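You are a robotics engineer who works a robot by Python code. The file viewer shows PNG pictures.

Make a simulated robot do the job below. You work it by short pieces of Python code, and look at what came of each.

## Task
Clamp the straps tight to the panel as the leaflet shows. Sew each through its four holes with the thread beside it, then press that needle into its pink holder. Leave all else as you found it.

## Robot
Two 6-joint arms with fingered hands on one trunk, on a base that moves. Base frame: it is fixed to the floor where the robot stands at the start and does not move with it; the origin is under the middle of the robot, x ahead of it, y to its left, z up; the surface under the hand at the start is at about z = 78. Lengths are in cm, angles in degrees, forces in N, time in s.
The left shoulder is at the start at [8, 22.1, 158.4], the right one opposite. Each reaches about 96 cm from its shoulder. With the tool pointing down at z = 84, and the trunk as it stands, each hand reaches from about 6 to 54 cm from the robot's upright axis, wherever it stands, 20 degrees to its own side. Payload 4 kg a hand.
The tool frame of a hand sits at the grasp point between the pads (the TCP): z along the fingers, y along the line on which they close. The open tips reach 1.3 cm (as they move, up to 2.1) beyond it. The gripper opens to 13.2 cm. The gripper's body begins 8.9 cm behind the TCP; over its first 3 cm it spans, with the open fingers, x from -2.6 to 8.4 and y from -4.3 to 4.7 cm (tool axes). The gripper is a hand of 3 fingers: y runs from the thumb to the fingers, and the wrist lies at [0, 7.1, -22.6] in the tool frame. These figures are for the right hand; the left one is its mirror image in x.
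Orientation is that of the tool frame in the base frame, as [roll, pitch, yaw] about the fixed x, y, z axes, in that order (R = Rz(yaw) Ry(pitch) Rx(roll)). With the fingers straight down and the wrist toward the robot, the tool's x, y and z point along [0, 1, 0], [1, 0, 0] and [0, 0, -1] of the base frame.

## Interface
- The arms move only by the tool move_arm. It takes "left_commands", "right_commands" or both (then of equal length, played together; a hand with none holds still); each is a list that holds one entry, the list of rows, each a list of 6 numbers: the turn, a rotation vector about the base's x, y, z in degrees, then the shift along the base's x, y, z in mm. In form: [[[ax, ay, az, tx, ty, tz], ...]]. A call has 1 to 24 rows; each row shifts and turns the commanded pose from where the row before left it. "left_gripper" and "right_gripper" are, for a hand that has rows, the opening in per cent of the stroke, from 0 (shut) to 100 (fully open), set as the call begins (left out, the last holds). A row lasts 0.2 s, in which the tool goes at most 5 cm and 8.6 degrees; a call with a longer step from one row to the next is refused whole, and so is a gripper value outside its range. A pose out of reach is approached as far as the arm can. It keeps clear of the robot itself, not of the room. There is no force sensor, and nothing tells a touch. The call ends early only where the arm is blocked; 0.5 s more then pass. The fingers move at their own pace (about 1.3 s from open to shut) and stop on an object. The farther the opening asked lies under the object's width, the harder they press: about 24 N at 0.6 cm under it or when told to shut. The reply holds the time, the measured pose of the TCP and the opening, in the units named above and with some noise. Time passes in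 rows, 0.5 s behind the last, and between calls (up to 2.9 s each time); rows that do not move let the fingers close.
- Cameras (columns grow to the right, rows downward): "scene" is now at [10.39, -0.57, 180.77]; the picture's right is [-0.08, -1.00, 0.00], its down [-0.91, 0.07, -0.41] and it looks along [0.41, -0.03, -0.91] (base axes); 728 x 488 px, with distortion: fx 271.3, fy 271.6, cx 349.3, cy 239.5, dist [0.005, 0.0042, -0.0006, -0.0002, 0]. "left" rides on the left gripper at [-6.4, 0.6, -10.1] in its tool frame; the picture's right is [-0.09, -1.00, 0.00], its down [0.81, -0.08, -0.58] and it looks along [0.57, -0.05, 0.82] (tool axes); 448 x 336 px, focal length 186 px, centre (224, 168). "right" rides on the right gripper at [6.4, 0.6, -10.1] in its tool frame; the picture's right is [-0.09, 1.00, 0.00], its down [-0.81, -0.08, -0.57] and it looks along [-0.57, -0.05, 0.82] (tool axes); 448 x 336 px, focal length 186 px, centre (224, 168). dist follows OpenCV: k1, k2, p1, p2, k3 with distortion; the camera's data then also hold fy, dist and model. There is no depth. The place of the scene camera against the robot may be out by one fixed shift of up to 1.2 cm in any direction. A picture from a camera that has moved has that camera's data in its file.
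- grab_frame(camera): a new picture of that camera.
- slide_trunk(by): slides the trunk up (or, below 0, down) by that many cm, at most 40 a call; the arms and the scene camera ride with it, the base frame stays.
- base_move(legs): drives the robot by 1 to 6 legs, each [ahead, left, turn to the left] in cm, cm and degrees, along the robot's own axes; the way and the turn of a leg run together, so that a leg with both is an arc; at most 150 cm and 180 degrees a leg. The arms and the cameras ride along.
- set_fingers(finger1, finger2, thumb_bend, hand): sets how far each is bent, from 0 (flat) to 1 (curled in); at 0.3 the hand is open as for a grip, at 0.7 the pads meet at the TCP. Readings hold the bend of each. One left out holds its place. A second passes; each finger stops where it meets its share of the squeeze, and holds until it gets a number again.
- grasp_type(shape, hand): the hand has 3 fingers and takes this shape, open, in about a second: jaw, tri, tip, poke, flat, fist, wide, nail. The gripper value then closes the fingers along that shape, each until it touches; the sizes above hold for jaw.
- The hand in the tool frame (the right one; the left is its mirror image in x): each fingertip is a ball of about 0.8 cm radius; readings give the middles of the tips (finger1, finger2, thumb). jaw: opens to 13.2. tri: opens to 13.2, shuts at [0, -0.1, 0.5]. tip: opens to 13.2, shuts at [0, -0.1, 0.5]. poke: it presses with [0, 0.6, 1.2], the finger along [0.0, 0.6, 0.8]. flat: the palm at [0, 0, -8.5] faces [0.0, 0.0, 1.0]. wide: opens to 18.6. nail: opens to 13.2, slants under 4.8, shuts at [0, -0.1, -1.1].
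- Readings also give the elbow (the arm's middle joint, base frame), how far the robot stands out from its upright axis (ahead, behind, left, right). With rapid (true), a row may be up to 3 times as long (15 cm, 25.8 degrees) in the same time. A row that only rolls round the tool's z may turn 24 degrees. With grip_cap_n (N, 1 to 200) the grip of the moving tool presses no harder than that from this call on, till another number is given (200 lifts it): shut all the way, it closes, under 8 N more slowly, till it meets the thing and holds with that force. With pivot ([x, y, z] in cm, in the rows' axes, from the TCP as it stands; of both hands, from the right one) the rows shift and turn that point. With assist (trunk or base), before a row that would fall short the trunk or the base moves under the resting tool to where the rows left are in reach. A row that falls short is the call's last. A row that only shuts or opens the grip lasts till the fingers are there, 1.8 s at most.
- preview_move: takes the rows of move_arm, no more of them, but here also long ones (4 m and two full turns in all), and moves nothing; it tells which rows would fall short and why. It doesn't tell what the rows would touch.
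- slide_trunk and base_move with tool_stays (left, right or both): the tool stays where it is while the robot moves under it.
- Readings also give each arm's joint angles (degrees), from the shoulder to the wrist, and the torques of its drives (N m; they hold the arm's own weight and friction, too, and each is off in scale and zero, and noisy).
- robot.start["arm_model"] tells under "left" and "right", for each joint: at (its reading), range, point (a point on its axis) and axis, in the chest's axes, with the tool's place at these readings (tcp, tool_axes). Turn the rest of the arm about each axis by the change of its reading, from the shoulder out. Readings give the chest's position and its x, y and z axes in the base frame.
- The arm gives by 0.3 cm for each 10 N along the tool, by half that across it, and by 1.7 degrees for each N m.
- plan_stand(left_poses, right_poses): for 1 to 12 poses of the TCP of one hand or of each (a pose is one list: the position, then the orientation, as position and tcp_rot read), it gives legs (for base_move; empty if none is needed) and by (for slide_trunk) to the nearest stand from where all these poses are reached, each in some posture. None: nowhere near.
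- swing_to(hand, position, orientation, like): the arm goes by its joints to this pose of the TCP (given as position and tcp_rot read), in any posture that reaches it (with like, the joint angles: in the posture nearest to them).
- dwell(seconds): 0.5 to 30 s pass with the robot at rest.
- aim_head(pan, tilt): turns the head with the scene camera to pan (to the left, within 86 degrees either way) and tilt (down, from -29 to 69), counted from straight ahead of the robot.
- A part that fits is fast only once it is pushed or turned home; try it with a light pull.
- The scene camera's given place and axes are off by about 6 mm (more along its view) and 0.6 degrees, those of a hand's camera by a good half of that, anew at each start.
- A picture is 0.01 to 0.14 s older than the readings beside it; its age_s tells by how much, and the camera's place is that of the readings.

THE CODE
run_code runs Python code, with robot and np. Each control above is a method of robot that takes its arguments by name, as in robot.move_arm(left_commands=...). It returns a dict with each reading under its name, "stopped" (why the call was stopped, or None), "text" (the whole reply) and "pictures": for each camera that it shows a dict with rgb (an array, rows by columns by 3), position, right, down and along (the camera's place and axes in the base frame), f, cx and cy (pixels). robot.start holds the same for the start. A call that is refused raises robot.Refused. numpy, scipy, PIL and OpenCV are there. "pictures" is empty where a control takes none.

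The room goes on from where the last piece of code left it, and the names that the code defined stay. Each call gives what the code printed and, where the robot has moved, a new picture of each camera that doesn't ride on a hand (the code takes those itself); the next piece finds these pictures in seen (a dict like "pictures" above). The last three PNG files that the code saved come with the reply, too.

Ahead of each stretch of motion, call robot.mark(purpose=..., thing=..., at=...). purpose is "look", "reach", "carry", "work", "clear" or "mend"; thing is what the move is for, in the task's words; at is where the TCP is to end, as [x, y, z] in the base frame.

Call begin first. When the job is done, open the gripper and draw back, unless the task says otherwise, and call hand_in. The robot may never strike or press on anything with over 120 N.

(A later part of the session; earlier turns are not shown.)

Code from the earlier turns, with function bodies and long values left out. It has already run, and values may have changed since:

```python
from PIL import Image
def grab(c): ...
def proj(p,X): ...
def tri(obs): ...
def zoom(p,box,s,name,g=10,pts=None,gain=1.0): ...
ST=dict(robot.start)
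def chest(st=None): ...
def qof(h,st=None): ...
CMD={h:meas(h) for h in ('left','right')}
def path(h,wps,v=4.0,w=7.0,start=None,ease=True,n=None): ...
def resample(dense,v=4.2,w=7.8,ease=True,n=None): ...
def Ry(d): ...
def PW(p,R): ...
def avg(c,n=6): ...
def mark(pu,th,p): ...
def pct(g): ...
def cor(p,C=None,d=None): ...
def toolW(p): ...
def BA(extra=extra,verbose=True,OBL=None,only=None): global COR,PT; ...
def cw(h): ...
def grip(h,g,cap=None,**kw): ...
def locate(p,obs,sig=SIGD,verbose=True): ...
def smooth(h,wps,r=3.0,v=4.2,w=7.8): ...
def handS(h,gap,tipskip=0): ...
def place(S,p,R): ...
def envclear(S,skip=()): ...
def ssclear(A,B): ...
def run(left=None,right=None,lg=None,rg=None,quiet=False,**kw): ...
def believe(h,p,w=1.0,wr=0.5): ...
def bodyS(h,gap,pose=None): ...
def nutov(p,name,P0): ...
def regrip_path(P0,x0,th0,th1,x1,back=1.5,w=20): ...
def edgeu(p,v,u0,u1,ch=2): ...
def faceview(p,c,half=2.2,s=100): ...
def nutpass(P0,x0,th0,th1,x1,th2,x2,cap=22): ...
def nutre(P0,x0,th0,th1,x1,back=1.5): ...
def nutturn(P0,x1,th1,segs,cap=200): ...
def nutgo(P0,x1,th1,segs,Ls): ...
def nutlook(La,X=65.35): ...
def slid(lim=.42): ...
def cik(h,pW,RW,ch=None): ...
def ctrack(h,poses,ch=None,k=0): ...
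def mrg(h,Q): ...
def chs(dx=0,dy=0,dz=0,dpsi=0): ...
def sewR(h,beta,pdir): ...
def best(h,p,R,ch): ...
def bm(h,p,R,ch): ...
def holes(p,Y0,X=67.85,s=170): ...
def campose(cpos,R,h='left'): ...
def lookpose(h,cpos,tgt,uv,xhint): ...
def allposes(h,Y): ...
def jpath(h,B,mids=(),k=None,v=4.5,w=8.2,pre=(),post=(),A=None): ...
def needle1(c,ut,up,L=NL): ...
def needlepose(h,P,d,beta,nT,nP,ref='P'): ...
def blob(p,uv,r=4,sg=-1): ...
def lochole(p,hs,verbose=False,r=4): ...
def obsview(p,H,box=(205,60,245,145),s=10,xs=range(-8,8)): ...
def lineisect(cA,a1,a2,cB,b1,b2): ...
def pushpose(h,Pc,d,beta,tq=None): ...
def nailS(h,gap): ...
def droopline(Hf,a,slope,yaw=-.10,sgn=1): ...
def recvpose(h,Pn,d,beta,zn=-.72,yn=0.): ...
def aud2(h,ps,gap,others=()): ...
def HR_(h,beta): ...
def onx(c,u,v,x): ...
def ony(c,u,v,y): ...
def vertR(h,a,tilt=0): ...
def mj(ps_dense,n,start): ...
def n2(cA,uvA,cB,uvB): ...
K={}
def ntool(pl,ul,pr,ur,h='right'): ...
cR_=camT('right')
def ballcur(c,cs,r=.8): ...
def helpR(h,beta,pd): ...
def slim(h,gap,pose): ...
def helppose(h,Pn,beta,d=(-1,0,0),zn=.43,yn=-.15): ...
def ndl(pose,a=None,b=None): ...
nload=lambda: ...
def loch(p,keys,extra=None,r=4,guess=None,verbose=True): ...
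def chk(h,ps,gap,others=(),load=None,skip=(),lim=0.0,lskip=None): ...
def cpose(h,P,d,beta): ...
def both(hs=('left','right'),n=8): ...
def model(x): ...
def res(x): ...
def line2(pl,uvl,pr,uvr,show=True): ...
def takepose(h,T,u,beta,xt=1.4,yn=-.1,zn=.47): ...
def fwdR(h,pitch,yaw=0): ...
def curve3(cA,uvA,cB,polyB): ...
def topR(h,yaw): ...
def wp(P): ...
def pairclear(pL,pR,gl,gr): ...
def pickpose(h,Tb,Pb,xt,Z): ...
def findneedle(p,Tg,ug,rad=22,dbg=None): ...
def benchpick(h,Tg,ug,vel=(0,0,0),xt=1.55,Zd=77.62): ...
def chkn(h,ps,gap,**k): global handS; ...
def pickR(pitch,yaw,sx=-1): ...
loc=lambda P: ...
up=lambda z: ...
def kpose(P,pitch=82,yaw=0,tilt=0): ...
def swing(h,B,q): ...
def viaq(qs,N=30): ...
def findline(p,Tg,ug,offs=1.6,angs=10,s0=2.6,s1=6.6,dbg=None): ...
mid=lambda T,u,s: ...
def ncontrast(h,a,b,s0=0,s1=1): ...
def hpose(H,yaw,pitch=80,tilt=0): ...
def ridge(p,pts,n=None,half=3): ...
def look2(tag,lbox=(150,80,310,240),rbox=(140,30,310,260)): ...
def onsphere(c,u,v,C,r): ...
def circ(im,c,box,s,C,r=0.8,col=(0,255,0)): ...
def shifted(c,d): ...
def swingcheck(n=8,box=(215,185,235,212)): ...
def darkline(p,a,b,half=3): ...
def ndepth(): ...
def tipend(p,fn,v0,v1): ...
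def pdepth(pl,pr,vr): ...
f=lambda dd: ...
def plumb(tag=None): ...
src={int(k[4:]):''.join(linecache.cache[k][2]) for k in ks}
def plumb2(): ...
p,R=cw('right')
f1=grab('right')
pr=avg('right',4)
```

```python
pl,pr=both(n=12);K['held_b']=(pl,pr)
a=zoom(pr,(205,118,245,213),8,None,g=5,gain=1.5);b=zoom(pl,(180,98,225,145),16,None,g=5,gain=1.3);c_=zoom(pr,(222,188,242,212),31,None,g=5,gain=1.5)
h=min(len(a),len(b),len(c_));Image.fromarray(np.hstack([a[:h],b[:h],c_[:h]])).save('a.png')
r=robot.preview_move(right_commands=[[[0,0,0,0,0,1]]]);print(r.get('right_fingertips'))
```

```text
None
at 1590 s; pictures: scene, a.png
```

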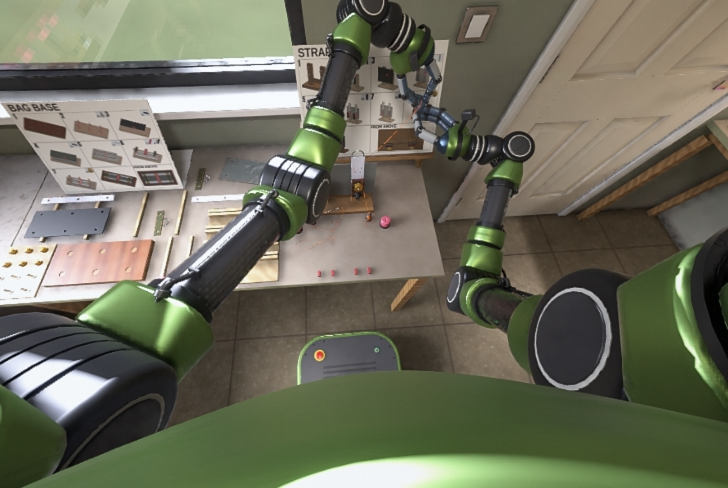

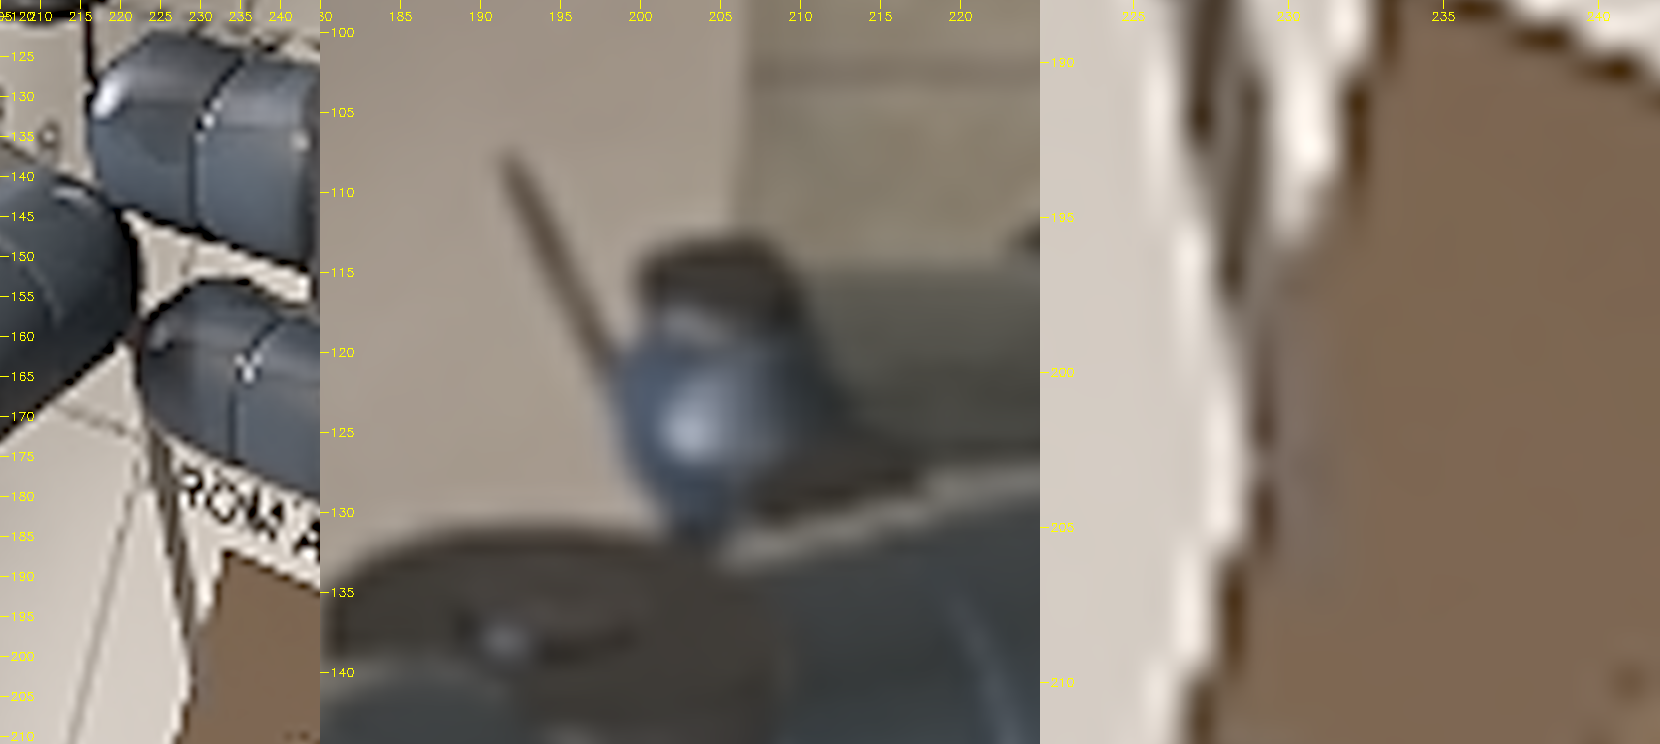

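```python
cl,cr=cor(pl),cor(pr);t,R=toolW(pr)
nT=np.array([1.65,-0.14,0.40]);Pn=onsphere(cR_,231,207.5,nT,7.25)[0];print(Pn)
Q,e=tri([(cl,191.3,107.3),(cr,231,207.5)]);print(R.T@(Q-t),e)
nP=Pn[np.argmin([abs(x[2]-.4) for x in Pn])];print(nP)
print(PT['bRb'],PT['sRb'],PT['bRc'],PT['sRc'])
Yb,Zb=-19.42,99.2
Cpre=cpose('right',(69.5,Yb,Zb+0.02),[-1,0,0],-48)
pR=jpath('right',Cpre,mids=[(.3,(72.0,-32.5,110)),(.6,(74.4,-28,106)),(.85,(75.4,-22.3,101.8))],k=0,v=3,w=7)
print(chk('right',pR,0,load=nload()))
for b in (22,30,36):
    Hb=helppose('left',(65.72,Yb,Zb),b);Cend=cpose('right',(65.25,Yb,Zb),[-1,0,0],-48)
    print(b,envclear(place(handS('left',2),*Hb)),ssclear(slim('right',1.5,Cend),slim('left',2,Hb)),best('left',*Hb,chest()))
print(envclear(slim('right',0,Cend)),best('right',*Cpre,chest()),best('right',*Cend,chest()));print(src[355][800:])
```

```text
[array([ 2.17,  0.63, -6.79]), array([-5.59,  0.26,  0.35])]
[-5.47  0.23  0.24] [[0.2, -0.2], [-0.3, 0.0]]
[-5.59  0.26  0.35]
[ 68.73 -19.44  99.24] [ 67.88 -19.39  99.21] [ 68.73 -17.67  97.41] [ 67.88 -17.62  97.38]
right 15 rows env (np.float64(1.61), 'leaf', array([ 75.1, -19.7,  99.4])) other 9.0 load (np.float64(0.63), 'stripR', array([ 75.1, -19.7,  99.4])) margin 14 err 0.00
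True
22 (np.float64(0.0978357788364208), 'strapR') 2.252816521319833 [-15, 29, 81, 59, -87, 114] m28 | [-15, 29, 81, -121, 87, -66] m28
30 (np.float64(0.08000000000000407), 'panelJ') 2.1422345365905286 [-13, 27, 80, 68, -85, 110] m30 | [-13, 27, 80, -112, 85, -70] m30
36 (np.float64(0.08000000000000407), 'panelJ') 2.05571283903668 [-11, 26, 78, 74, -84, 106] m31 | [-11, 26, 78, -106, 84, -74] m31
(np.float64(-0.08847011096910085), 'panelJ') [7, 41, 45, 88, -94, 88] m21 | [7, 41, 45, -92, 94, -92] m21 [7, 32, 62, 88, -94, 95] m20 | [7, 32, 62, -92, 94, -85] m20
),skip if lskip is None else lskip)
                if e[0]<ml[0]:ml=(round(e[0],2),e[1],p.round(1))
    Q,E=track(h,ps);mq=min(marg(h,q) for q in Q)
    print(h,len(ps),'rows env',m,'other %.1f'%mo,'load',ml,'margin %.0f'%mq,'err %.2f'%E.max())
    return m[0]>=lim and mo>=lim and ml[0]>=lim and E.max()<.2 and mq>1.5
believe('left',pl);believe('right',pr)
Hc=helppose('left',(65.55,-17.69,97.38),22)
pL=smooth('left',[((65.6,-14.0,108.8),Hc[1]),((64.9,-16.6,101.5),Hc[1]),Hc],r=3,v=2.4)
chk('left',pL,3,others=[bodyS('right',0)]);chk('left',pL,2,others=[bodyS('right',0)])
at 1590 s; pictures: none, as the robot has not moved
```

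```python
Hb=helppose('left',(65.6,Yb,Zb),22);RH22=Hb[1]
n1=4
p1=path('left',[PW(np.array([73.0,-27.5,115.3]),Ry(3)@HR_('left',14))],n=n1)
print([round(float(np.linalg.norm(ndl(wp(b))[0]-wp(a)[0])+np.linalg.norm(wp(a)[0]-[68.8,-17.6,99.2])),1) for a,b in zip([CMD['left']]+p1,[CMD['right']]+pR[:n1])])
print(pairclear(p1,pR[:n1],0,0))
assert chk('left',p1,0)
mark('carry','right needle to the back of hole b',Cpre[0])
run(left=p1,right=pR[:n1],quiet=True)
LM=(np.array([69.5,-13.2,109.5]),RH22)
p2=[CMD['left']]*3+smooth('left',[((73,-21,115.5),Ry(3)@HR_('left',12)),((72,-15,113),Ry(2)@HR_('left',18)),LM],v=2.2)
pR2=[CMD['right']]*4+resample([CMD['right']]+pR[n1:],v=2.6,w=7)
print(chk('left',p2,5.5),pairclear(p2,pR2,5.5,0))
pl,pr=look2('h1',lbox=(110,50,330,270),rbox=(120,40,340,260))
```

```text
[26.7, 26.1, 25.7, 25.4, 25.4]
[1.0, 2.2, 3.4, 4.0]
left 4 rows env (9, '') other 9.0 load (9, '') margin 25 err 0.00
left 12 rows env (np.float64(0.64), 'ring2L', array([ 69.5, -13.2, 109.5])) other 9.0 load (9, '') margin 16 err 0.00
True [3.2, 3.2, 3.2, 3.8, 4.9, 6.0, 6.7, 7.1, 7.3, 7.1, 6.7, 6.4, 6.2, 6.4, 6.7]
at 1591 s; pictures: scene, a.png
```

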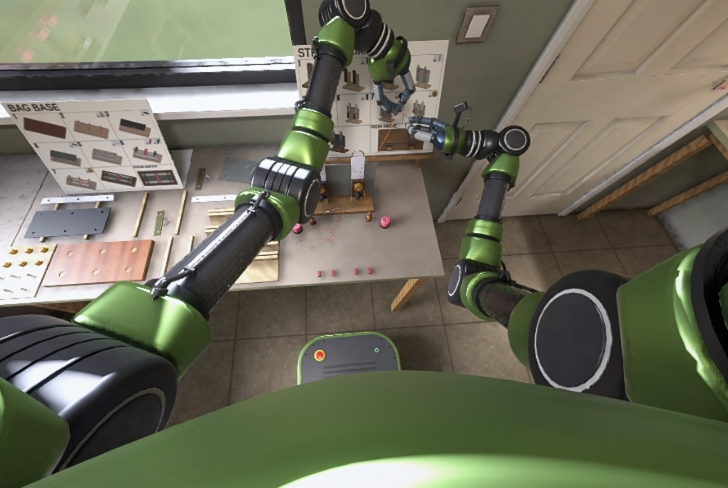

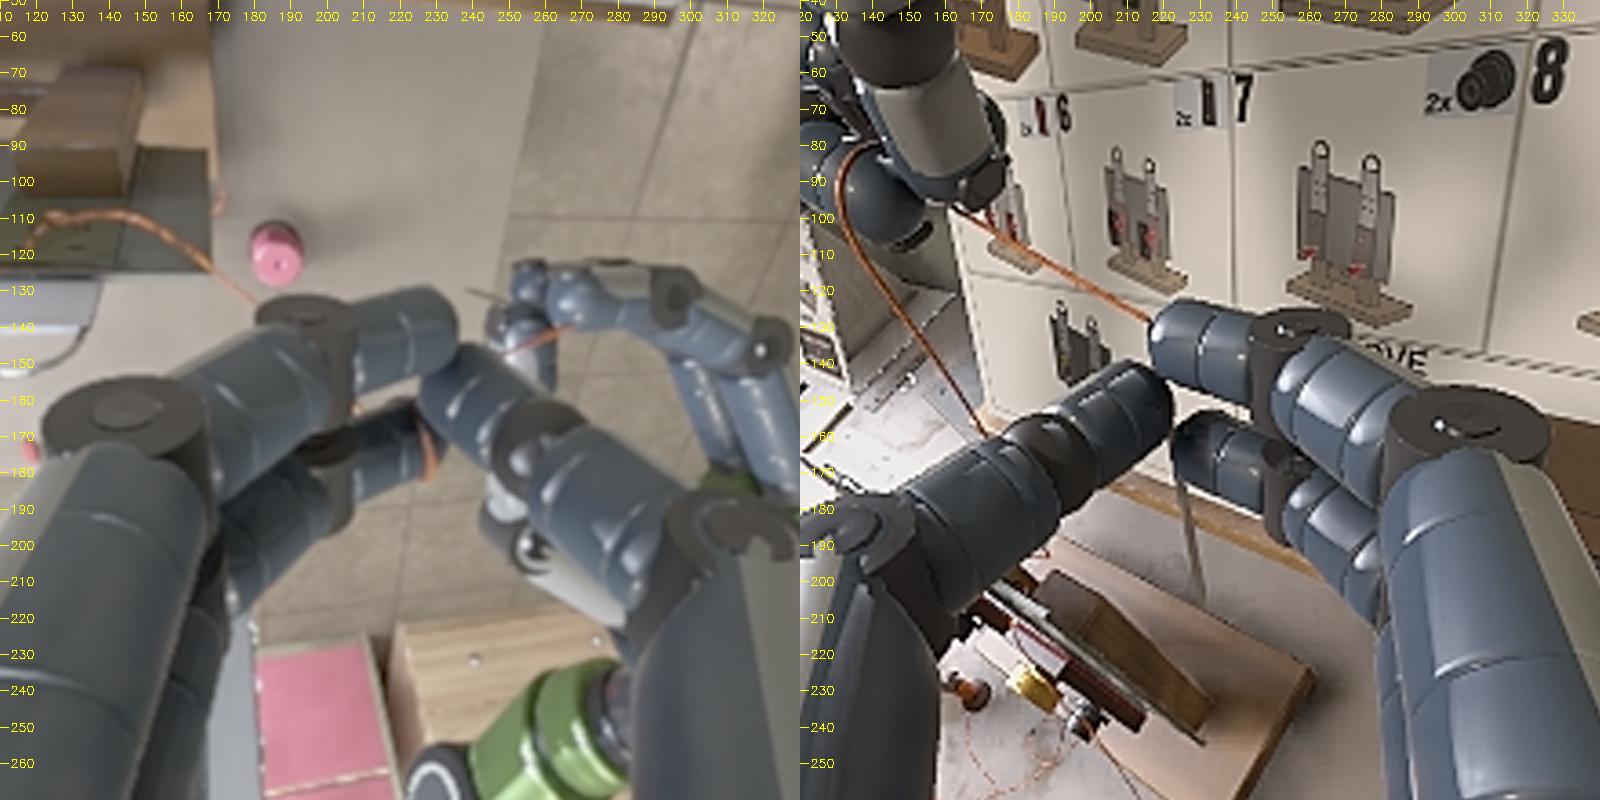

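```python
mark('carry','right needle to the back of hole b',Cpre[0])
run(left=p2,right=pR2,lg=pct(5.5))
print(ST['right_fingertips'])
pl,pr=both();K['h2']=(pl,pr)
zoom(pl,(100,20,340,220),4.5,'a.png',10,gain=1.3);zoom(pr,(130,90,310,260),6,'b.png',10,gain=1.4)
```

```text
t 1596.4
left W [ 69.53 -13.17 109.43] err [ 0.03  0.03 -0.07] rot err [ 0.01 -0.07 -0.13] gap 5.54 q [ -8.6  37.   84.6  62.  -98.2 121.1]
right W [ 75.1  -19.61  99.44] err [0.   0.13 0.  ] rot err [0.03 0.21 0.  ] gap 0.01 q [  6.9  39.9  48.2  87.8 -93.5  89.9]
[[1.23, 0.52, 0.57], [-1.14, 0.72, 0.49], [-0.01, -0.73, 0.31]]
at 1597 s; pictures: scene, a.png, b.png
```

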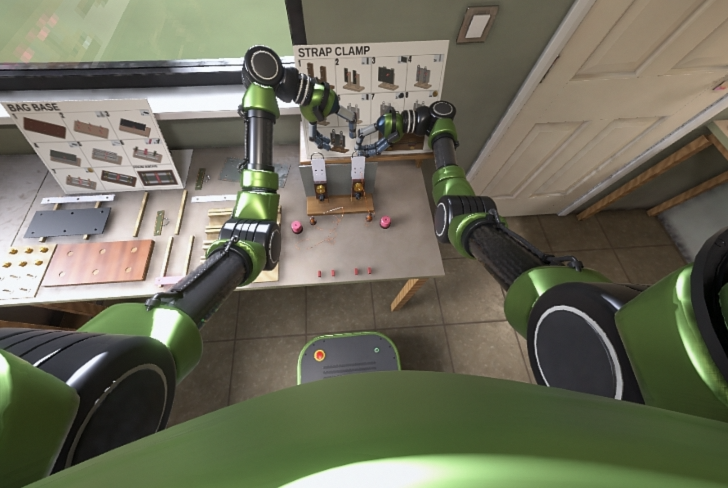

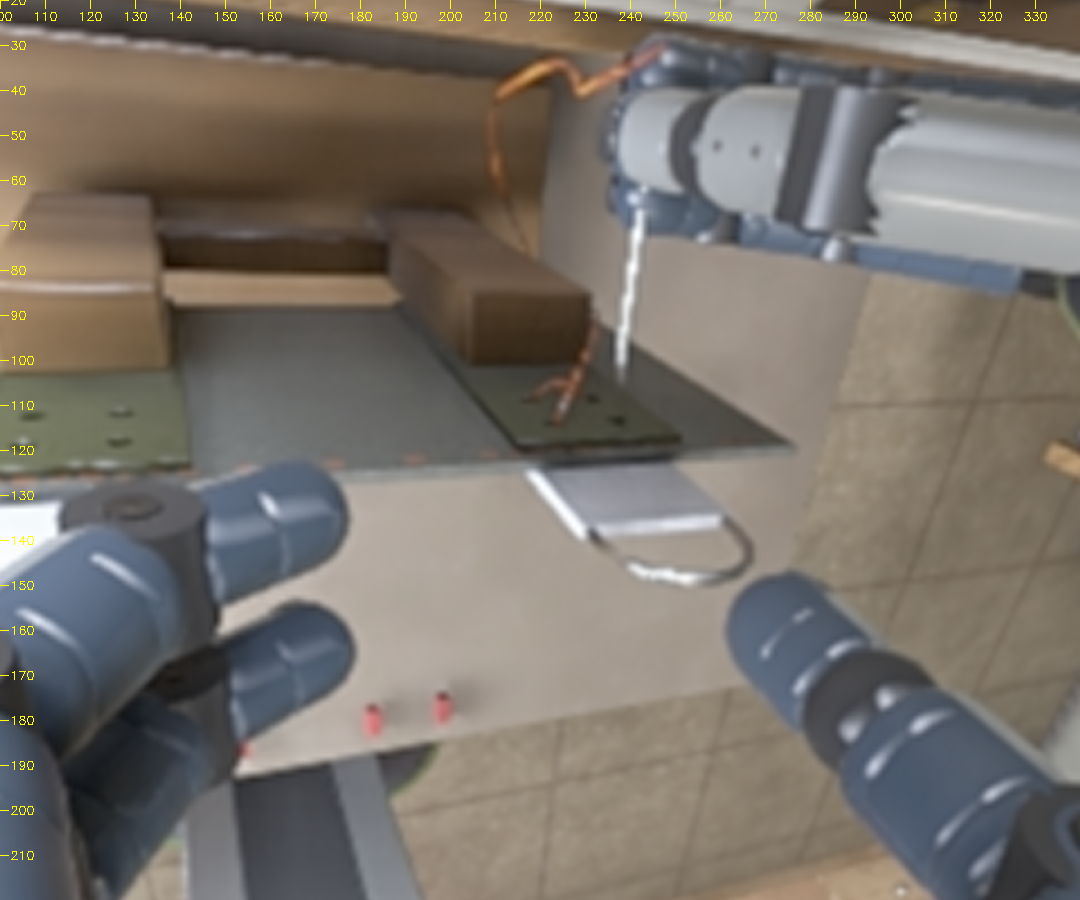

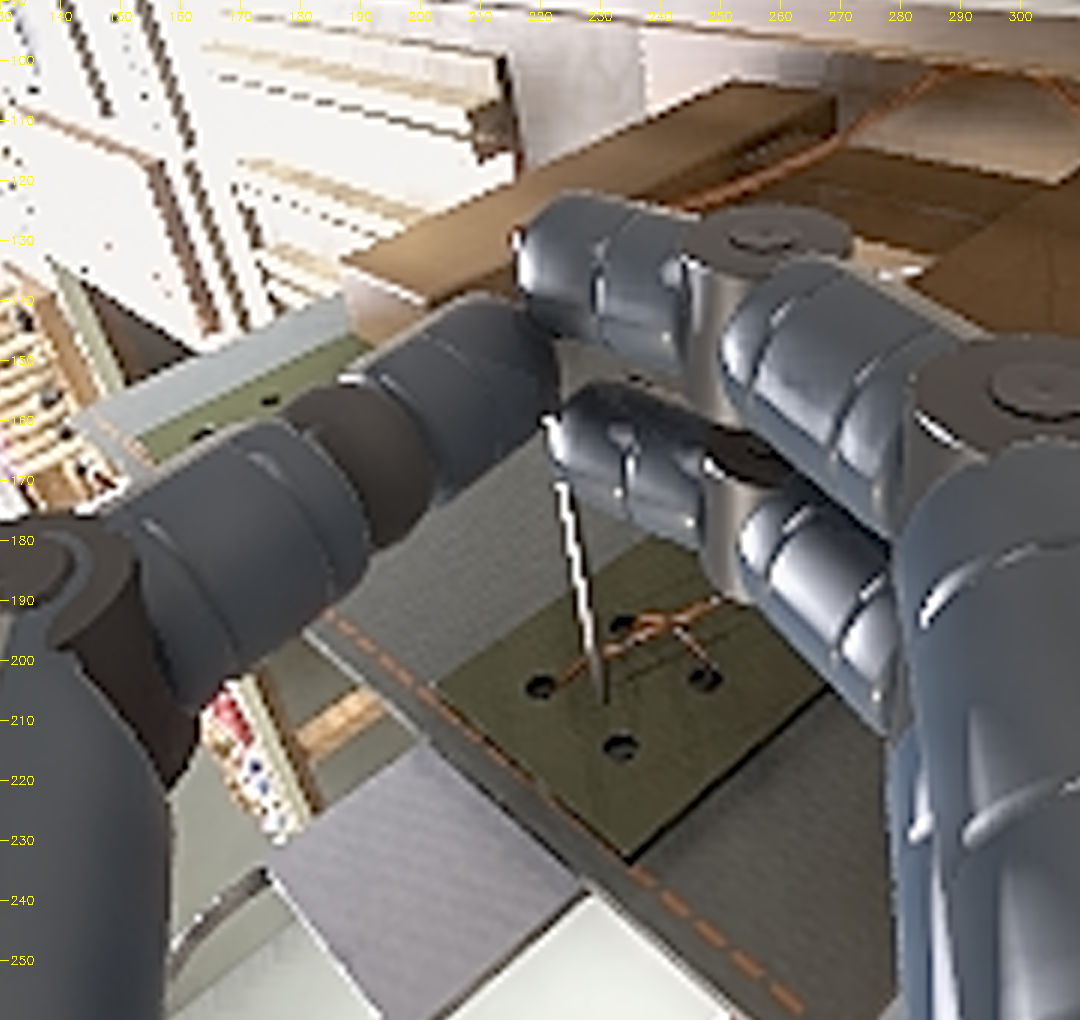

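```python
o=loch(pr,['bRa','bRb','bRd'],guess=[(220,204.3),(233.4,214.4),(247.5,203)],r=3);print(o)
o=loch(pl,['bRb','bLc','bLd','bLb'],r=3,guess=[(237.2,113.3),(106.5,112.3),(126.8,111.7),(126.5,118)],extra={'RpF_L':(204.4,100.7),'RpB_L':(204.4,85.2),'RpB_R':(231.4,85.3),'LpF_R':(137.6,102),'LpB_R':(135,84)});print(o)
cl,cr=cor(pl),cor(pr);t,R=toolW(pr)
a=zoom(pl,(225,60,255,120),14,None,g=5,gain=1.3);b=zoom(pr,(215,165,245,225),14,None,g=5,gain=1.5);Image.fromarray(np.hstack([a,b])).save('a.png')
Q,e=tri([(cl,237.6,104.5),(cr,230.9,207.6)]);print(Q,e,R.T@(Q-t));print(ndl((t,R)),proj(cl,ndl((t,R))[1]))
line2(pl,[(242.3,67),(238,101)],pr,[(223.5,171),(230.9,207.6)])
```

```text
locate [-0.01 -0.    0.   -0.   -0.    0.  ] res px [ 0.2 -0.  -0.1  0.2 -0.1 -0.1]
{'bRa': array([220.15, 204.37]), 'bRb': array([233.36, 214.27]), 'bRd': array([247.62, 203.12])}
locate [-0.01  0.02  0.04  0.01  0.06 -0.01] res px [-0.1 -0.2  0.1  0.  -0.3 -0.1  0.2 -0.2 -0.1  0.5  0.4 -0.2  0.5  0.1 -0.   0.5 -0.6  0. ]
{'bRb': array([237.3 , 113.43]), 'bLc': array([107.12, 112.48]), 'bLd': array([127.19, 111.97]), 'bLb': array([126.39, 118.35]), 'RpF_L': (204.4, 100.7), 'RpB_L': (204.4, 85.2), 'RpB_R': (231.4, 85.3), 'LpF_R': (137.6, 102), 'LpB_R': (135, 84)}
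[ 69.72 -19.38  99.3 ] [[0.4, 0.6], [-0.1, -1.0]] [-5.36  0.25  0.24]
(array([ 76.75, -19.29,  99.21]), array([ 69.5 , -19.29,  99.24])) [236.88 106.86]
line [ 68.3  -19.34  99.26] [1.   0.01 0.01]
  left [array([-1.2 , -1.89, 11.78]), array([ 0.  , -1.9 , 11.79]), array([ 1.2 , -1.91, 11.8 ])]
  right [array([-1.2 , -0.05,  0.34]), array([ 0.  , -0.13,  0.35]), array([ 1.2 , -0.21,  0.36])]
at 1597 s; pictures: a.png
```

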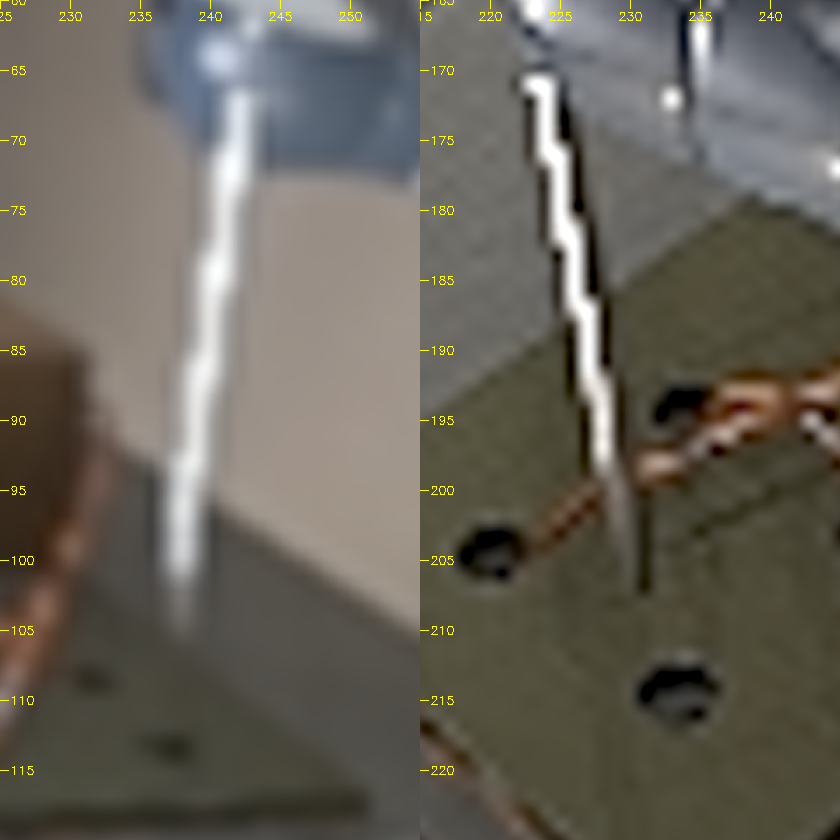

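```python
believe('left',pl);believe('right',pr)
p,R=cw('right')
nP=np.array([-5.5,0.25,0.31]);nT=np.array([1.73,-0.24,0.37])
Hb=helppose('left',(65.55,-19.40,99.21),22)
pL=smooth('left',[((65.6,-14.0,109.3),Hb[1]),((64.7,-18.2,103),Hb[1]),Hb],r=3,v=2.4)
okL=chk('left',pL,2.0,others=[bodyS('right',0)])and chk('left',pL[:4],5)
pR=path('right',[PW(p+[-0.55,-0.1,-0.04],R),PW(p+[-1.7,-0.09,-0.05],R)],n=len(pL))
assert okL
mark('work','right needle through hole b',p+[-1.7,-0.09,-0.05])
run(left=pL,right=pR,lg=pct(2.0))
pl,pr=both();K['h3']=(pl,pr)
zoom(pl,(150,30,290,190),6,'a.png',10,gain=1.4);zoom(pr,(190,120,270,240),8,'b.png',10,gain=1.6)
```

```text
left 8 rows env (np.float64(0.27), 'strapR', array([ 65.6, -19.1,  99.6])) other 4.6 load (9, '') margin 17 err 0.00
left 4 rows env (np.float64(0.78), 'ring2L', array([ 69. , -13.3, 109.5])) other 9.0 load (9, '') margin 17 err 0.00
t 1598.9
left W [ 65.56 -19.05  99.45] err [ 0.01  0.05 -0.1 ] rot err [ 0.03 -0.15 -0.11] gap 1.93 q [-15.5  27.5  83.3  58.6 -87.4 114.8]
right W [ 73.31 -19.82  99.52] err [-0.09 -0.11  0.13] rot err [-0.    0.09  0.13] gap 0.01 q [  7.2  36.1  54.9  88.  -93.9  92.7]
at 1599 s; pictures: scene, a.png, b.png
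```

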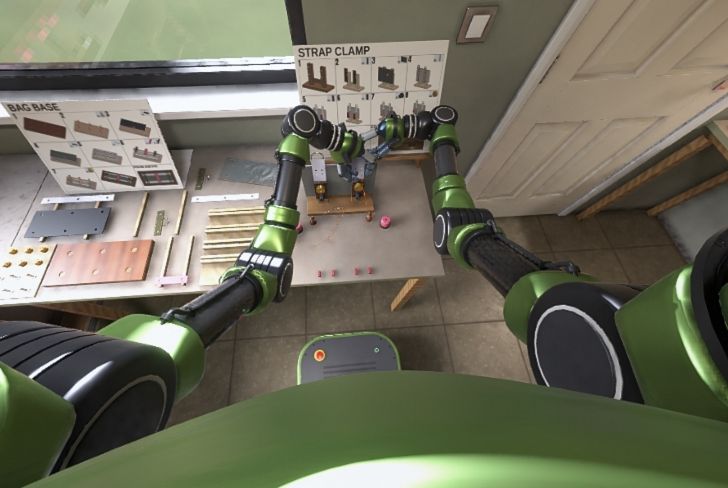

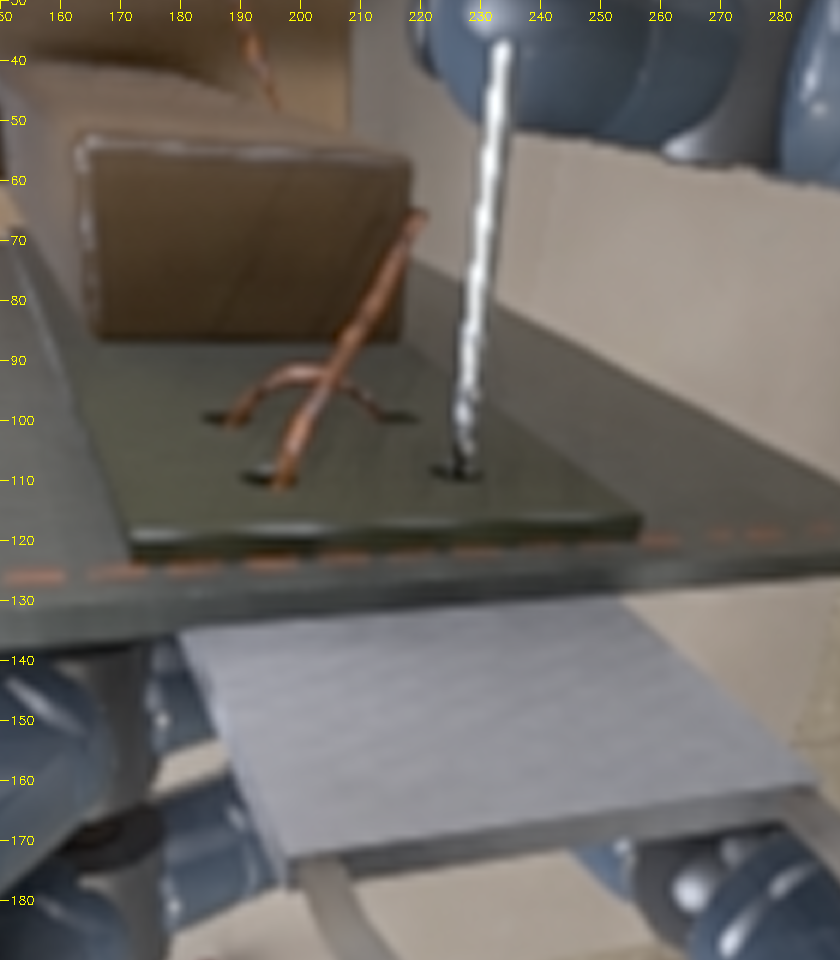

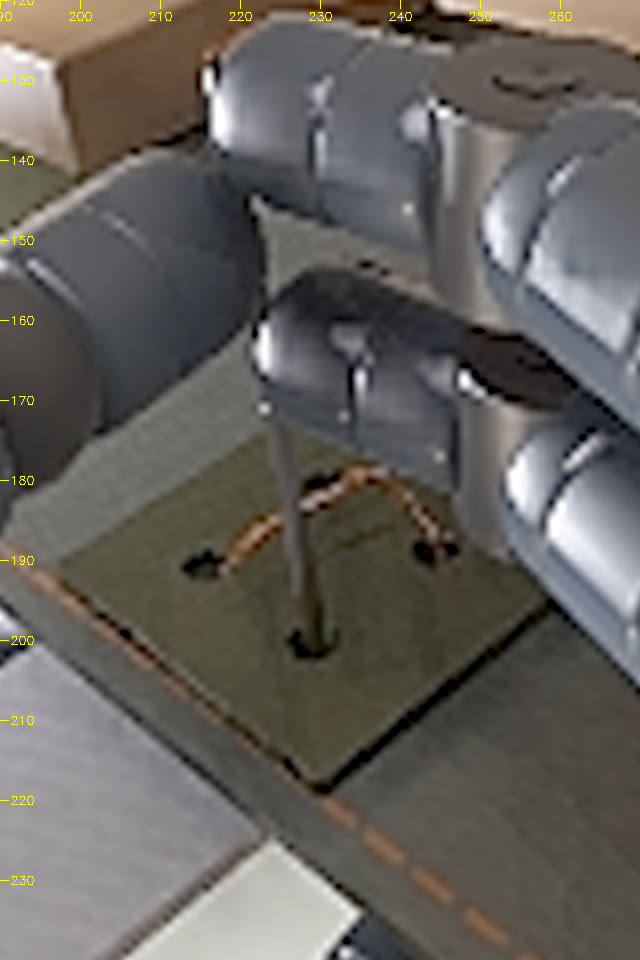

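```python
o=loch(pr,['bRb','bRd'],guess=[(228.7,200.6),(244.6,188.8)],r=3,extra={'bRa':(215.3,190.6)});print(toolW(pr)[0],ndl(toolW(pr)))
believe('right',pr);p,R=cw('right')
E=np.array([70.92,p[1]+0.07,p[2]-0.06]);print(envclear(slim('right',0,(E,R))),ndl((E,R)))
run(right=path('right',[PW(E,R)],v=0.5))
pl,pr=both();K['h4']=(pl,pr)
zoom(pl,(150,30,290,190),6,'a.png',10,gain=1.4);zoom(pr,(190,120,270,240),8,'b.png',10,gain=1.6);print(ST['right_fingertips'])
print(src[362][:900]);print(src[363][:900])
```

```text
locate [ 0.09  0.03 -0.11 -0.02 -0.04 -0.02] res px [-0.1 -0.1 -0.  -0.1  0.3 -0.2]
[ 73.39 -19.78  99.39] (array([ 75.13, -19.41,  99.25]), array([ 67.89, -19.49,  99.21]))
(np.float64(-0.007331515971688463), 'panelJ') (array([ 72.66, -19.34,  99.2 ]), array([ 65.42, -19.42,  99.15]))
t 1603.7
right W [ 70.85 -19.72  99.44] err [-0.07 -0.02  0.11] rot err [-0.02  0.07 -0.01] gap 0.01 q [  7.4  30.8  63.6  88.2 -94.2  96.2]
[[1.23, 0.52, 0.57], [-1.14, 0.72, 0.49], [-0.01, -0.73, 0.31]]
reloc(pl,c1l,['bRa','RpF_L','RsL','LpF_R','LpB_R','bRb'],thr=.8,sr=5)
o=loch(pr,['bRa','bRb'],guess=[(203,187),(219.5,199.8)])
tl,Rl=toolW(pl);print(tl,cw('left')[0],toolW(pr)[0],cw('right')[0])
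T_,P_=ndl(toolW(pr));print(T_,P_)
tt,pt_=Rl.T@(T_-tl),Rl.T@(P_-tl);print('in left tool',tt,pt_,'proj',proj(cL_,pt_))
for z in (.3,.43,.55): print(onz(cL_,223,162.3,z),onz(cL_,226.9,112.3,z))
print(Rl.T@(PT['bRc']-tl))
mark('reach','right needle',cw('left')[0])
grip('left',0,cap=5)
pl,pr=both()
zoom(pl,(190,90,260,190),10,'a.png',10,gain=1.4);zoom(pr,(195,110,255,200),10,'b.png',10,gain=1.6)
pS=avg('scene',6);zoom(pS,(335,135,385,185),18,'c.png',10,gain=1.3)
at 1604 s; pictures: scene, a.png, b.png
```

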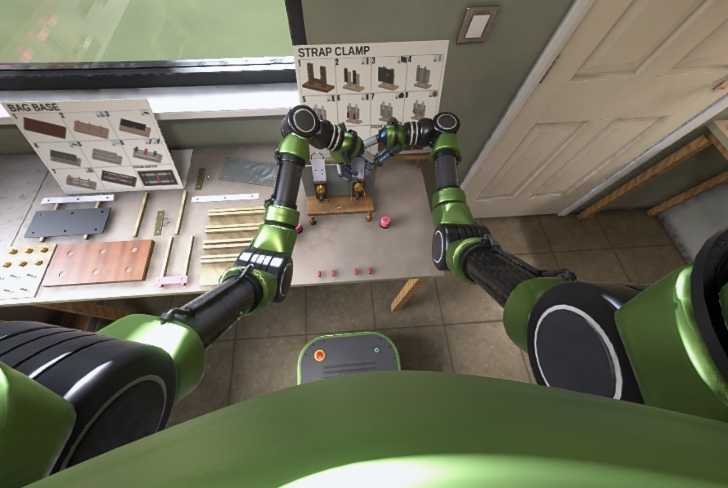

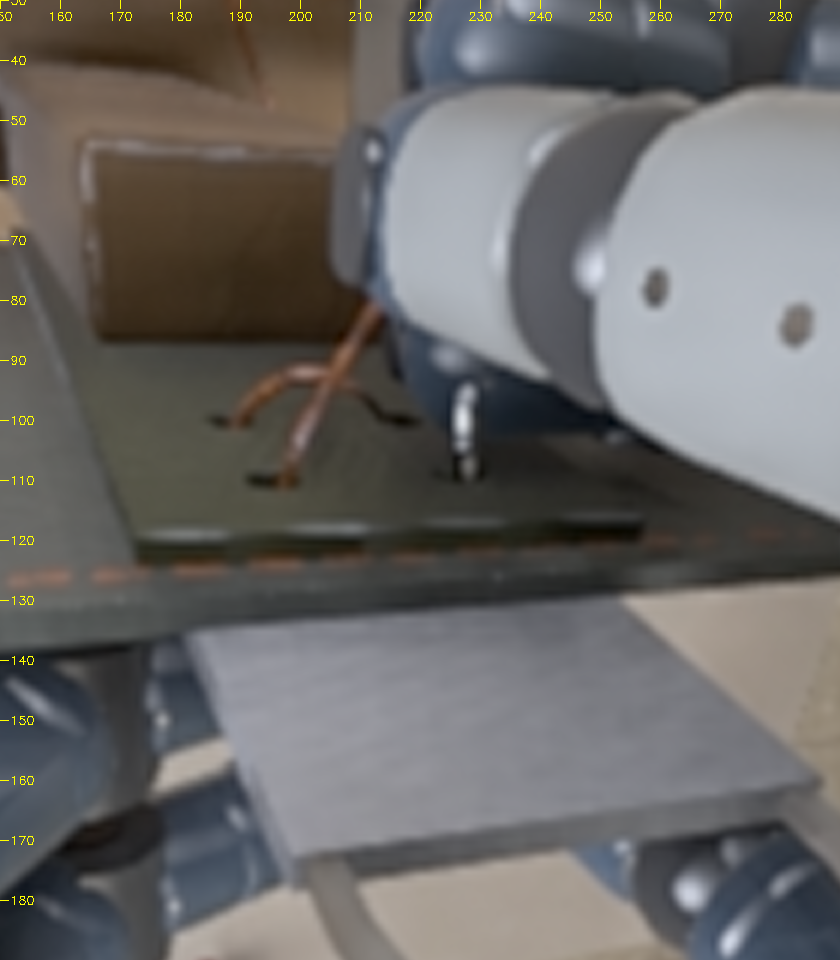

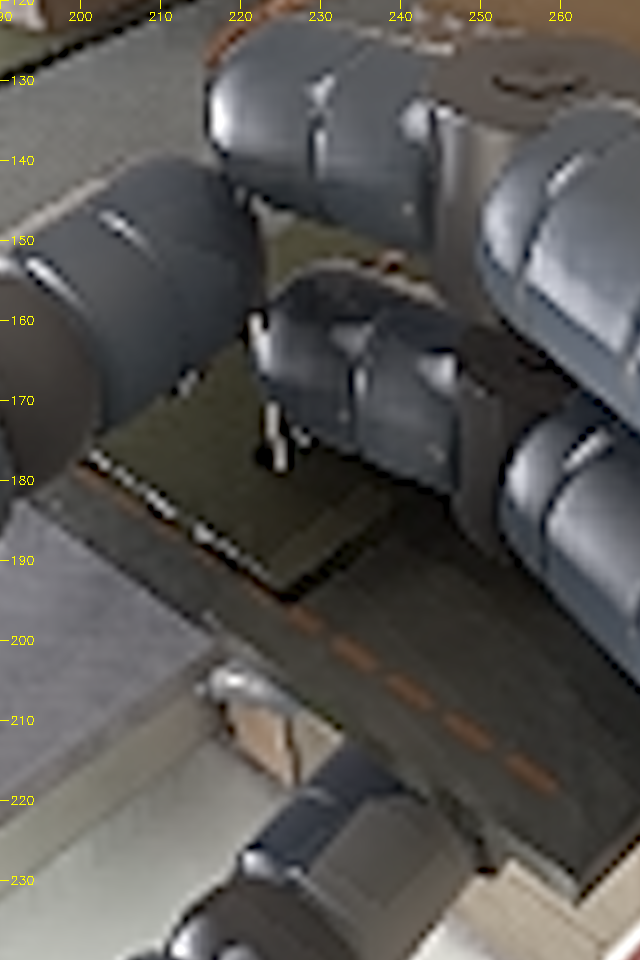

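```python
pl3=K['h3'][0];pl3['d']=np.zeros(6)
obs={'bRa':(194,109.6),'bRb':(226,108.8),'bRc':(187,99.7),'bRd':(215.7,99.7),'RpF_L':(166,86.7),'RpF_R':(216.7,86.7),'RpB_L':(163.3,53.3),'RpB_R':(218.6,56.8),'RsL':(172,119.3),'RsR':(257,116)}
locate(pl3,obs);print(toolW(pl3)[0],PT['RsL'],PT['RsR'])
pl['d']=pl3['d'].copy();obs2={k:(u+0.4,v+0.4) for k,(u,v) in obs.items()};locate(pl,obs2)
tl,Rl=toolW(pl);cl=cor(pl)
# needle line: through the hole, direction from the carrier
tr,Rr=toolW(pr);un=Rr@(nP-nT);un/=np.linalg.norm(un);print(un)
Hn=onx(cl,227.6,109.3,68.73);print('needle at hole',Hn)
Hn=np.array([68.73,-19.47,99.24]);Pt=Hn+un*(68.73-(tr+Rr@nP)[0]);print(Pt)
for X in (66.92,65.72,Pt[0]): print(X,Rl.T@(Hn+un*(68.73-X)-tl))
print(tl,ST['left_fingertips'])
```

```text
locate [-0.05 -0.18 -0.01 -0.    0.26 -0.04] res px [ 0.6  0.2 -0.   0.   0.4  0.1 -0.1 -0.2 -0.   0.1 -0.2  0.6  0.  -0.  -0.1  0.4 -0.4 -0.2  0.1 -0.7]
[ 65.5  -19.23  99.44] [ 68.73 -16.26 100.35] [ 68.73 -20.79 100.43]
locate [-0.06 -0.2  -0.04  0.02  0.26 -0.04] res px [ 0.7  0.2 -0.1  0.   0.4  0.1 -0.1 -0.2  0.   0.1 -0.3  0.5  0.1  0.  -0.2  0.4 -0.3 -0.2  0.  -0.7]
[-1.   -0.01 -0.  ]
needle at hole [ 68.73 -19.51  99.25]
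[ 65.33 -19.51  99.22]
66.92 [-1.4  -0.18  0.29]
65.72 [-0.2  -0.19  0.3 ]
65.33192064378733 [ 0.19 -0.19  0.31]
[ 65.52 -19.21  99.44] [[-1.27, 1.82, 0.51], [1.22, 1.81, 0.5], [-0.02, -2.0, 0.53]]
at 1604 s; pictures: none, as the robot has not moved
```

```python
ch=chest()
for h,P in (('left',(59.6,-28,85.5)),('left',(59.6,-28,89)),('right',(59.6,-28,85.5))):
    for a in (50,70,90,110):
        for tilt in (0,):
            R=vertR(h,a);print(h,P,a,best(h,np.array(P),R,ch),'%.1f %s'%envclear(place(handS(h,0),np.array(P),R)))
print(qof('left'))
for n in range(364,388): print('#',n,src[n][:420].replace('\n',' | '))
```

```text
l,pr,uvr,show=True): |     """needle's line from two located pictures: point at X=68.3 and direction (+X)""" |     P,u=lineisect(cor(pl),*uvl,cor(pr),*uvr) |     if show: |         print('line',P.round(2),u.round(3)) |         for h,p in (('left',pl),('right',pr)): |             t,R=toolW(p);a=R.T@(P-t);b=R.T@u;print(' ',h,[(a+b*(x-a[0])/b[0]).round(2) for x in (-1.2,0,1.2)]) |     return P,u | P,u=line2(pl,[(236.6,75
# 367 rel('right',[list(-.25*cw('right')[1][:,2])],v=1,quiet=True) | grip('right',0,cap=4) | pl,pr=both(n=6);K['c4']=(pl,pr) | a=zoom(pr,(195,110,255,200),8,None,10,gain=1.6);b=zoom(pl,(200,70,260,160),8,None,10,gain=1.4) | Image.fromarray(np.hstack([a,b])).save('a.png')
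# 368 mark('reach','right needle',cw('left')[0]+[1.1,0,0]) | grip('left',1.2) | rel('left',[[1.1,0,0]],v=.6) | pl,pr=both();K['c5']=(pl,pr) | a=zoom(pr,(195,110,255,200),9,None,10,gain=1.6);b=zoom(pl,(195,95,255,185),9,None,10,gain=1.4) | Image.fromarray(np.hstack([a,b])).save('a.png') | reloc(pl,K['c2'][0],['RpF_L','RsL','LpF_R','LpB_R','bRa'],thr=.7,sr=5) | o=loch(pr,['bRa','bRb'],guess=[(203.5,184.7),(219.5,196.8)]);print(toolW(pl)[0
# 369 P,u=line2(pl,[(235,97),(214.4,177)],pr,[(221.4,158),(222,174)]) | tl,Rl=toolW(pl);cl=cor(pl) | for X in (63.95,64.07,64.2): q=onx(cl,214.4,177.3,X);print(q,Rl.T@(q-tl)) | # the same from the first grip: point there | p2=K['c2'][0];q=onx(cor(p2),223,162.3,65.17);print(q, toolW(p2)[1].T@(q-toolW(p2)[0]))
# 370 grip('left',0,cap=5) | mark('clear','right needle',cw('right')[0]) | grip('right',2.0) | pl,pr=both();K['c6']=(pl,pr) | a=zoom(pr,(195,110,255,200),9,None,10,gain=1.6);b=zoom(pl,(195,95,255,185),9,None,10,gain=1.4) | Image.fromarray(np.hstack([a,b])).save('a.png');print(ST['left_fingertips']) | zoom(pr,(100,20,400,260),3.5,'b.png',20,gain=1.4)
# 371 pl,pr=both(n=10);K['c7']=(pl,pr) | a=zoom(pr,(205,135,245,195),14,None,5,gain=1.6);b=zoom(pl,(200,130,240,190),14,None,5,gain=1.4) | Image.fromarray(np.hstack([a,b])).save('a.png') | reloc(pl,K['c2'][0],['RpF_L','RsL','LpF_R','LpB_R','bRa'],thr=.7,sr=5) | o=loch(pr,['bRa','bRb'],guess=[(203,184),(218.5,196.3)]) | P,u=line2(pl,[(232.3,103),(213.5,180)],pr,[(227.2,147),(223.2,174)]) | pS=avg('scene',8);zoom(pS,(340,150,370,180),28
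# 372 mark('mend','right needle',cw('right')[0]+[0,.32,0]) | grip('right',0,cap=4) | grip('left',1.3) | rel('right',[[0,.34,-.02]],v=.3) | pl,pr=both(n=10);K['c8']=(pl,pr) | a=zoom(pr,(195,110,255,200),9,None,10,gain=1.6);b=zoom(pl,(195,95,255,185),9,None,10,gain=1.4) | Image.fromarray(np.hstack([a,b])).save('a.png') | reloc(pl,K['c2'][0],['RpF_L','RsL','LpF_R','LpB_R','bRa'],thr=.7,sr=5) | o=loch(pr,['bRa','bRb'],guess=[(203,186),(218.5,
# 373 zoom(pr,(212,140,240,182),22,'a.png',5,gain=1.9) | P,u=line2(pl,[(230.5,96),(218,180.5)],pr,[(227.3,155),(224.3,174.5)]) | tl,Rl=toolW(pl);cl=cor(pl) | for X in (63.95,64.07,64.2): q=onx(cl,218,180.7,X);print(q,Rl.T@(q-tl)) | print(onx(cor(pr),224.3,174.5,68.73),PT['bRc'])
# 374 rel('right',[[0,.24,.38]],v=.3) | pl,pr=both(n=10);K['c9']=(pl,pr) | a=zoom(pr,(195,125,255,215),9,None,10,gain=1.8);b=zoom(pl,(195,95,255,185),9,None,10,gain=1.4) | Image.fromarray(np.hstack([a,b])).save('a.png') | reloc(pl,K['c2'][0],['RpF_L','RsL','LpF_R','LpB_R','bRa'],thr=.7,sr=5) | o=loch(pr,['bRa','bRb'],guess=[(209,186),(225,198.5)]);print(toolW(pl)[0],toolW(pr)[0],ST['right_fingertips'])
# 375 zoom(pr,(215,140,243,182),22,'a.png',5,gain=1.9) | P,u=line2(pl,[(229.3,96),(221,178.5)],pr,[(229.8,152),(229,174.5)]) | tl,Rl=toolW(pl);cl=cor(pl) | for X in (63.95,64.07,64.2): q=onx(cl,221,178.5,X);print(q,Rl.T@(q-tl)) | print(onx(cor(pr),229,174.5,68.73),PT['bRc'],Rl.T@(PT['bRc']-tl))
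# 376 Rl=cw('left')[1] | mark('reach','right needle',cw('left')[0]+[0,0,.4]) | rel('left',[list(-.40*Rl[:,2]-.12*Rl[:,1]+[.04,0,0])],v=.3) | pl,pr=both(n=10);K['c10']=(pl,pr) | a=zoom(pr,(195,125,255,215),9,None,10,gain=1.8);b=zoom(pl,(195,95,255,185),9,None,10,gain=1.4) | Image.fromarray(np.hstack([a,b])).save('a.png') | reloc(pl,K['c2'][0],['RpF_L','RsL','LpF_R','LpB_R','bRa'],thr=.7,sr=5) | o=loch(pr,['bRa','bRb'],guess=[(210.5,185.4
# 377 grip('left',0,cap=5) | p1=avg('left',6) | mark('clear','right needle',cw('right')[0]) | grip('right',2.0) | pl,pr=both();K['c11']=(pl,pr);print(ST['left_fingertips']) | a=zoom(pr,(205,125,255,195),9,None,10,gain=1.8);b=zoom(pl,(200,95,250,185),7,None,10,gain=1.4);c=zoom(p1,(200,95,250,185),7,None,10,gain=1.4) | Image.fromarray(np.hstack([a,c,b])).save('a.png')
# 378 reloc(pl,K['c10'][0],['RpF_L','RsL','LpF_R','LpB_R','bRa'],thr=.7,sr=5) | o=loch(pr,['bRa','bRb'],guess=[(211,185),(227.5,198)]) | P,u=line2(pl,[(225,108),(218,173)],pr,[(229.6,147),(230.2,174)]) | cr=cor(pr);d=ray(cr,229.4,144.5);s=np.linalg.lstsq(np.c_[d,-u],P-cr['position'],rcond=None)[0];Tw=P+u*s[1];Pw=Tw-NL*u | t,R=toolW(pl);hT,hP=R.T@(Tw-t),R.T@(Pw-t);print(Tw,hT,hP) | believe('left',pl);believe('right',pr) | def takepose(
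# 379 mark('work','right needle through hole c',HOv[0]) | run(left=pL,right=[CMD['right']]+pR) | pl,pr=both();K['c12']=(pl,pr);print(ST['left_fingertips']) | a=zoom(pr,(190,110,260,220),9,None,10,gain=1.5);b=zoom(pl,(190,30,290,195),6,None,10,gain=1.3) | Image.fromarray(np.hstack([a,b])).save('a.png')
# 380 pS=avg('scene',6);pl,pr=both() | zoom(pS,(290,130,420,280),7,'a.png',10,gain=1.3);zoom(pl,(0,0,448,336),2.5,'b.png',50,gain=1.3);zoom(pr,(0,0,448,336),2.5,'c.png',50,gain=1.3)
# 381 pS=avg('scene',12);pr=avg('right',12);pl=avg('left',12) | zoom(pS,(340,155,385,215),16,'a.png',5,gain=1.5);zoom(pr,(225,5,385,85),8,'b.png',10,gain=1.6);zoom(pl,(130,0,230,60),11,'c.png',10,gain=1.4)
# 382 ch=chest() | def fwdR(h,pitch,yaw=0): |     """hand pitched forward from straight down (camera on top), then turned about the vertical""" |     return Rz(yaw)@Ry(-pitch)@HR_(h,0) | for pt in (45,55,65,75): |     for yw in (0,-20,-40): |         R=fwdR('left',pt,yw);S=slim('left',1.5,(np.array([66.3,-17.4,83.2]),R)) |         print(pt,yw,R[:,2].round(2),best('left',np.array([66.3,-17.4,83.2]),R,ch),'%.2f %s'%envclear(S),'|',bm('lef
# 383 RF=fwdR('left',55,-10);LS=(np.array([59.0,-15.8,88.5]),RF) | RS=(np.array([60.5,-27.5,94.5]),sewR('right',-55,[-1,0,0])) | pL=jpath('left',LS,mids=[(.5,(56.5,-16,96))],v=2.5,w=7.5);pR=smooth('right',[((61.2,-24.5,103),cw('right')[1]),RS],r=3,v=2.6) | ok=chk('left',pL,2.5,others=[bodyS('right',2,RS)]) & chk('right',pR,2,others=[bodyS('left',0)]) | for a,b in zip(pL,pR+[pR[-1]]*9): print(round(ssclear(slim('left',2.5,(b2w(a[0]
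# 384 K['f0']=(pl,pr) | pl=avg('left',12);zoom(pl,(205,45,275,125),13,'a.png',5,gain=1.5) | pl['d']=np.zeros(6);c=cor(pl) | for nm,uv,X in (('eye',(234.5,55),66.72),('point',(223.6,117),66.72),('plateBL',(219.5,93),66.85),('plateBR',(259.5,92.3),66.85),('cap',(246.5,93),65.05),('nut',(262.7,30),65.3),('postfootL',(215.5,113.7),68.73),('postfootR',(245.5,112.7),68.73)): |     print(nm,onx(c,*uv,X).round(2)) | for h in ('left','right'
# 385 locate(pl,{(66.85,-16.75,85.65):(219.5,93),(66.85,-20.7,85.62):(259.5,92.3),(65.3,-18.72,92.46):(262.7,30),(68.73,-16.8,79.85):(215.5,113.7),(68.73,-20.7,79.85):(245.5,112.7)}) | c=cor(pl);print(onx(c,234.5,55,66.72),onx(c,225,106,66.72));believe('left',pl) | RF2=fwdR('left',85,-18);NF=np.array([66.72,-17.48,83.5]);GF=(NF-RF2@[0,-.1,.45],RF2) | pL=smooth('left',[(GF[0]-RF2[:,2]*3.5,RF2),(GF[0]-RF2[:,2]*.25,RF2)],r=1.5,v=1.
# 386 K['f1']=(pl,pr);pl['d']=np.zeros(6);t,R=toolW(pl) | dn=R.T@np.array([0,.035,-1.]);dn/=np.linalg.norm(dn) | for L in (7.15,7.2,7.25): |     s=least_squares(lambda x:np.r_[proj(cL_,x)-(235.6,42),proj(cL_,x+L*dn)-(219.5,165.5)],[-6,0,0]);T=s.x |     print(L,s.fun.round(1),[(T+dn*(x-T[0])/dn[0]).round(2) for x in (-1.2,0,1.2)],(T+L*dn).round(2)) | locate(pl,{(66.85,-16.75,85.65):(211,124.5),(66.85,-20.7,85.62):(269,121.7),(65.05,-
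# 387 rel('left',[[0,0,.27]],v=.3,quiet=True) | p0=avg('left',8) | grip('left',0,cap=5) | pl,pr=both(n=10) | Image.fromarray(np.hstack([zoom(p,(190,30,260,190),6.5,None,10,gain=1.5) for p in (p0,pl)])).save('a.png')
at 1604 s; pictures: none, as the robot has not moved
```

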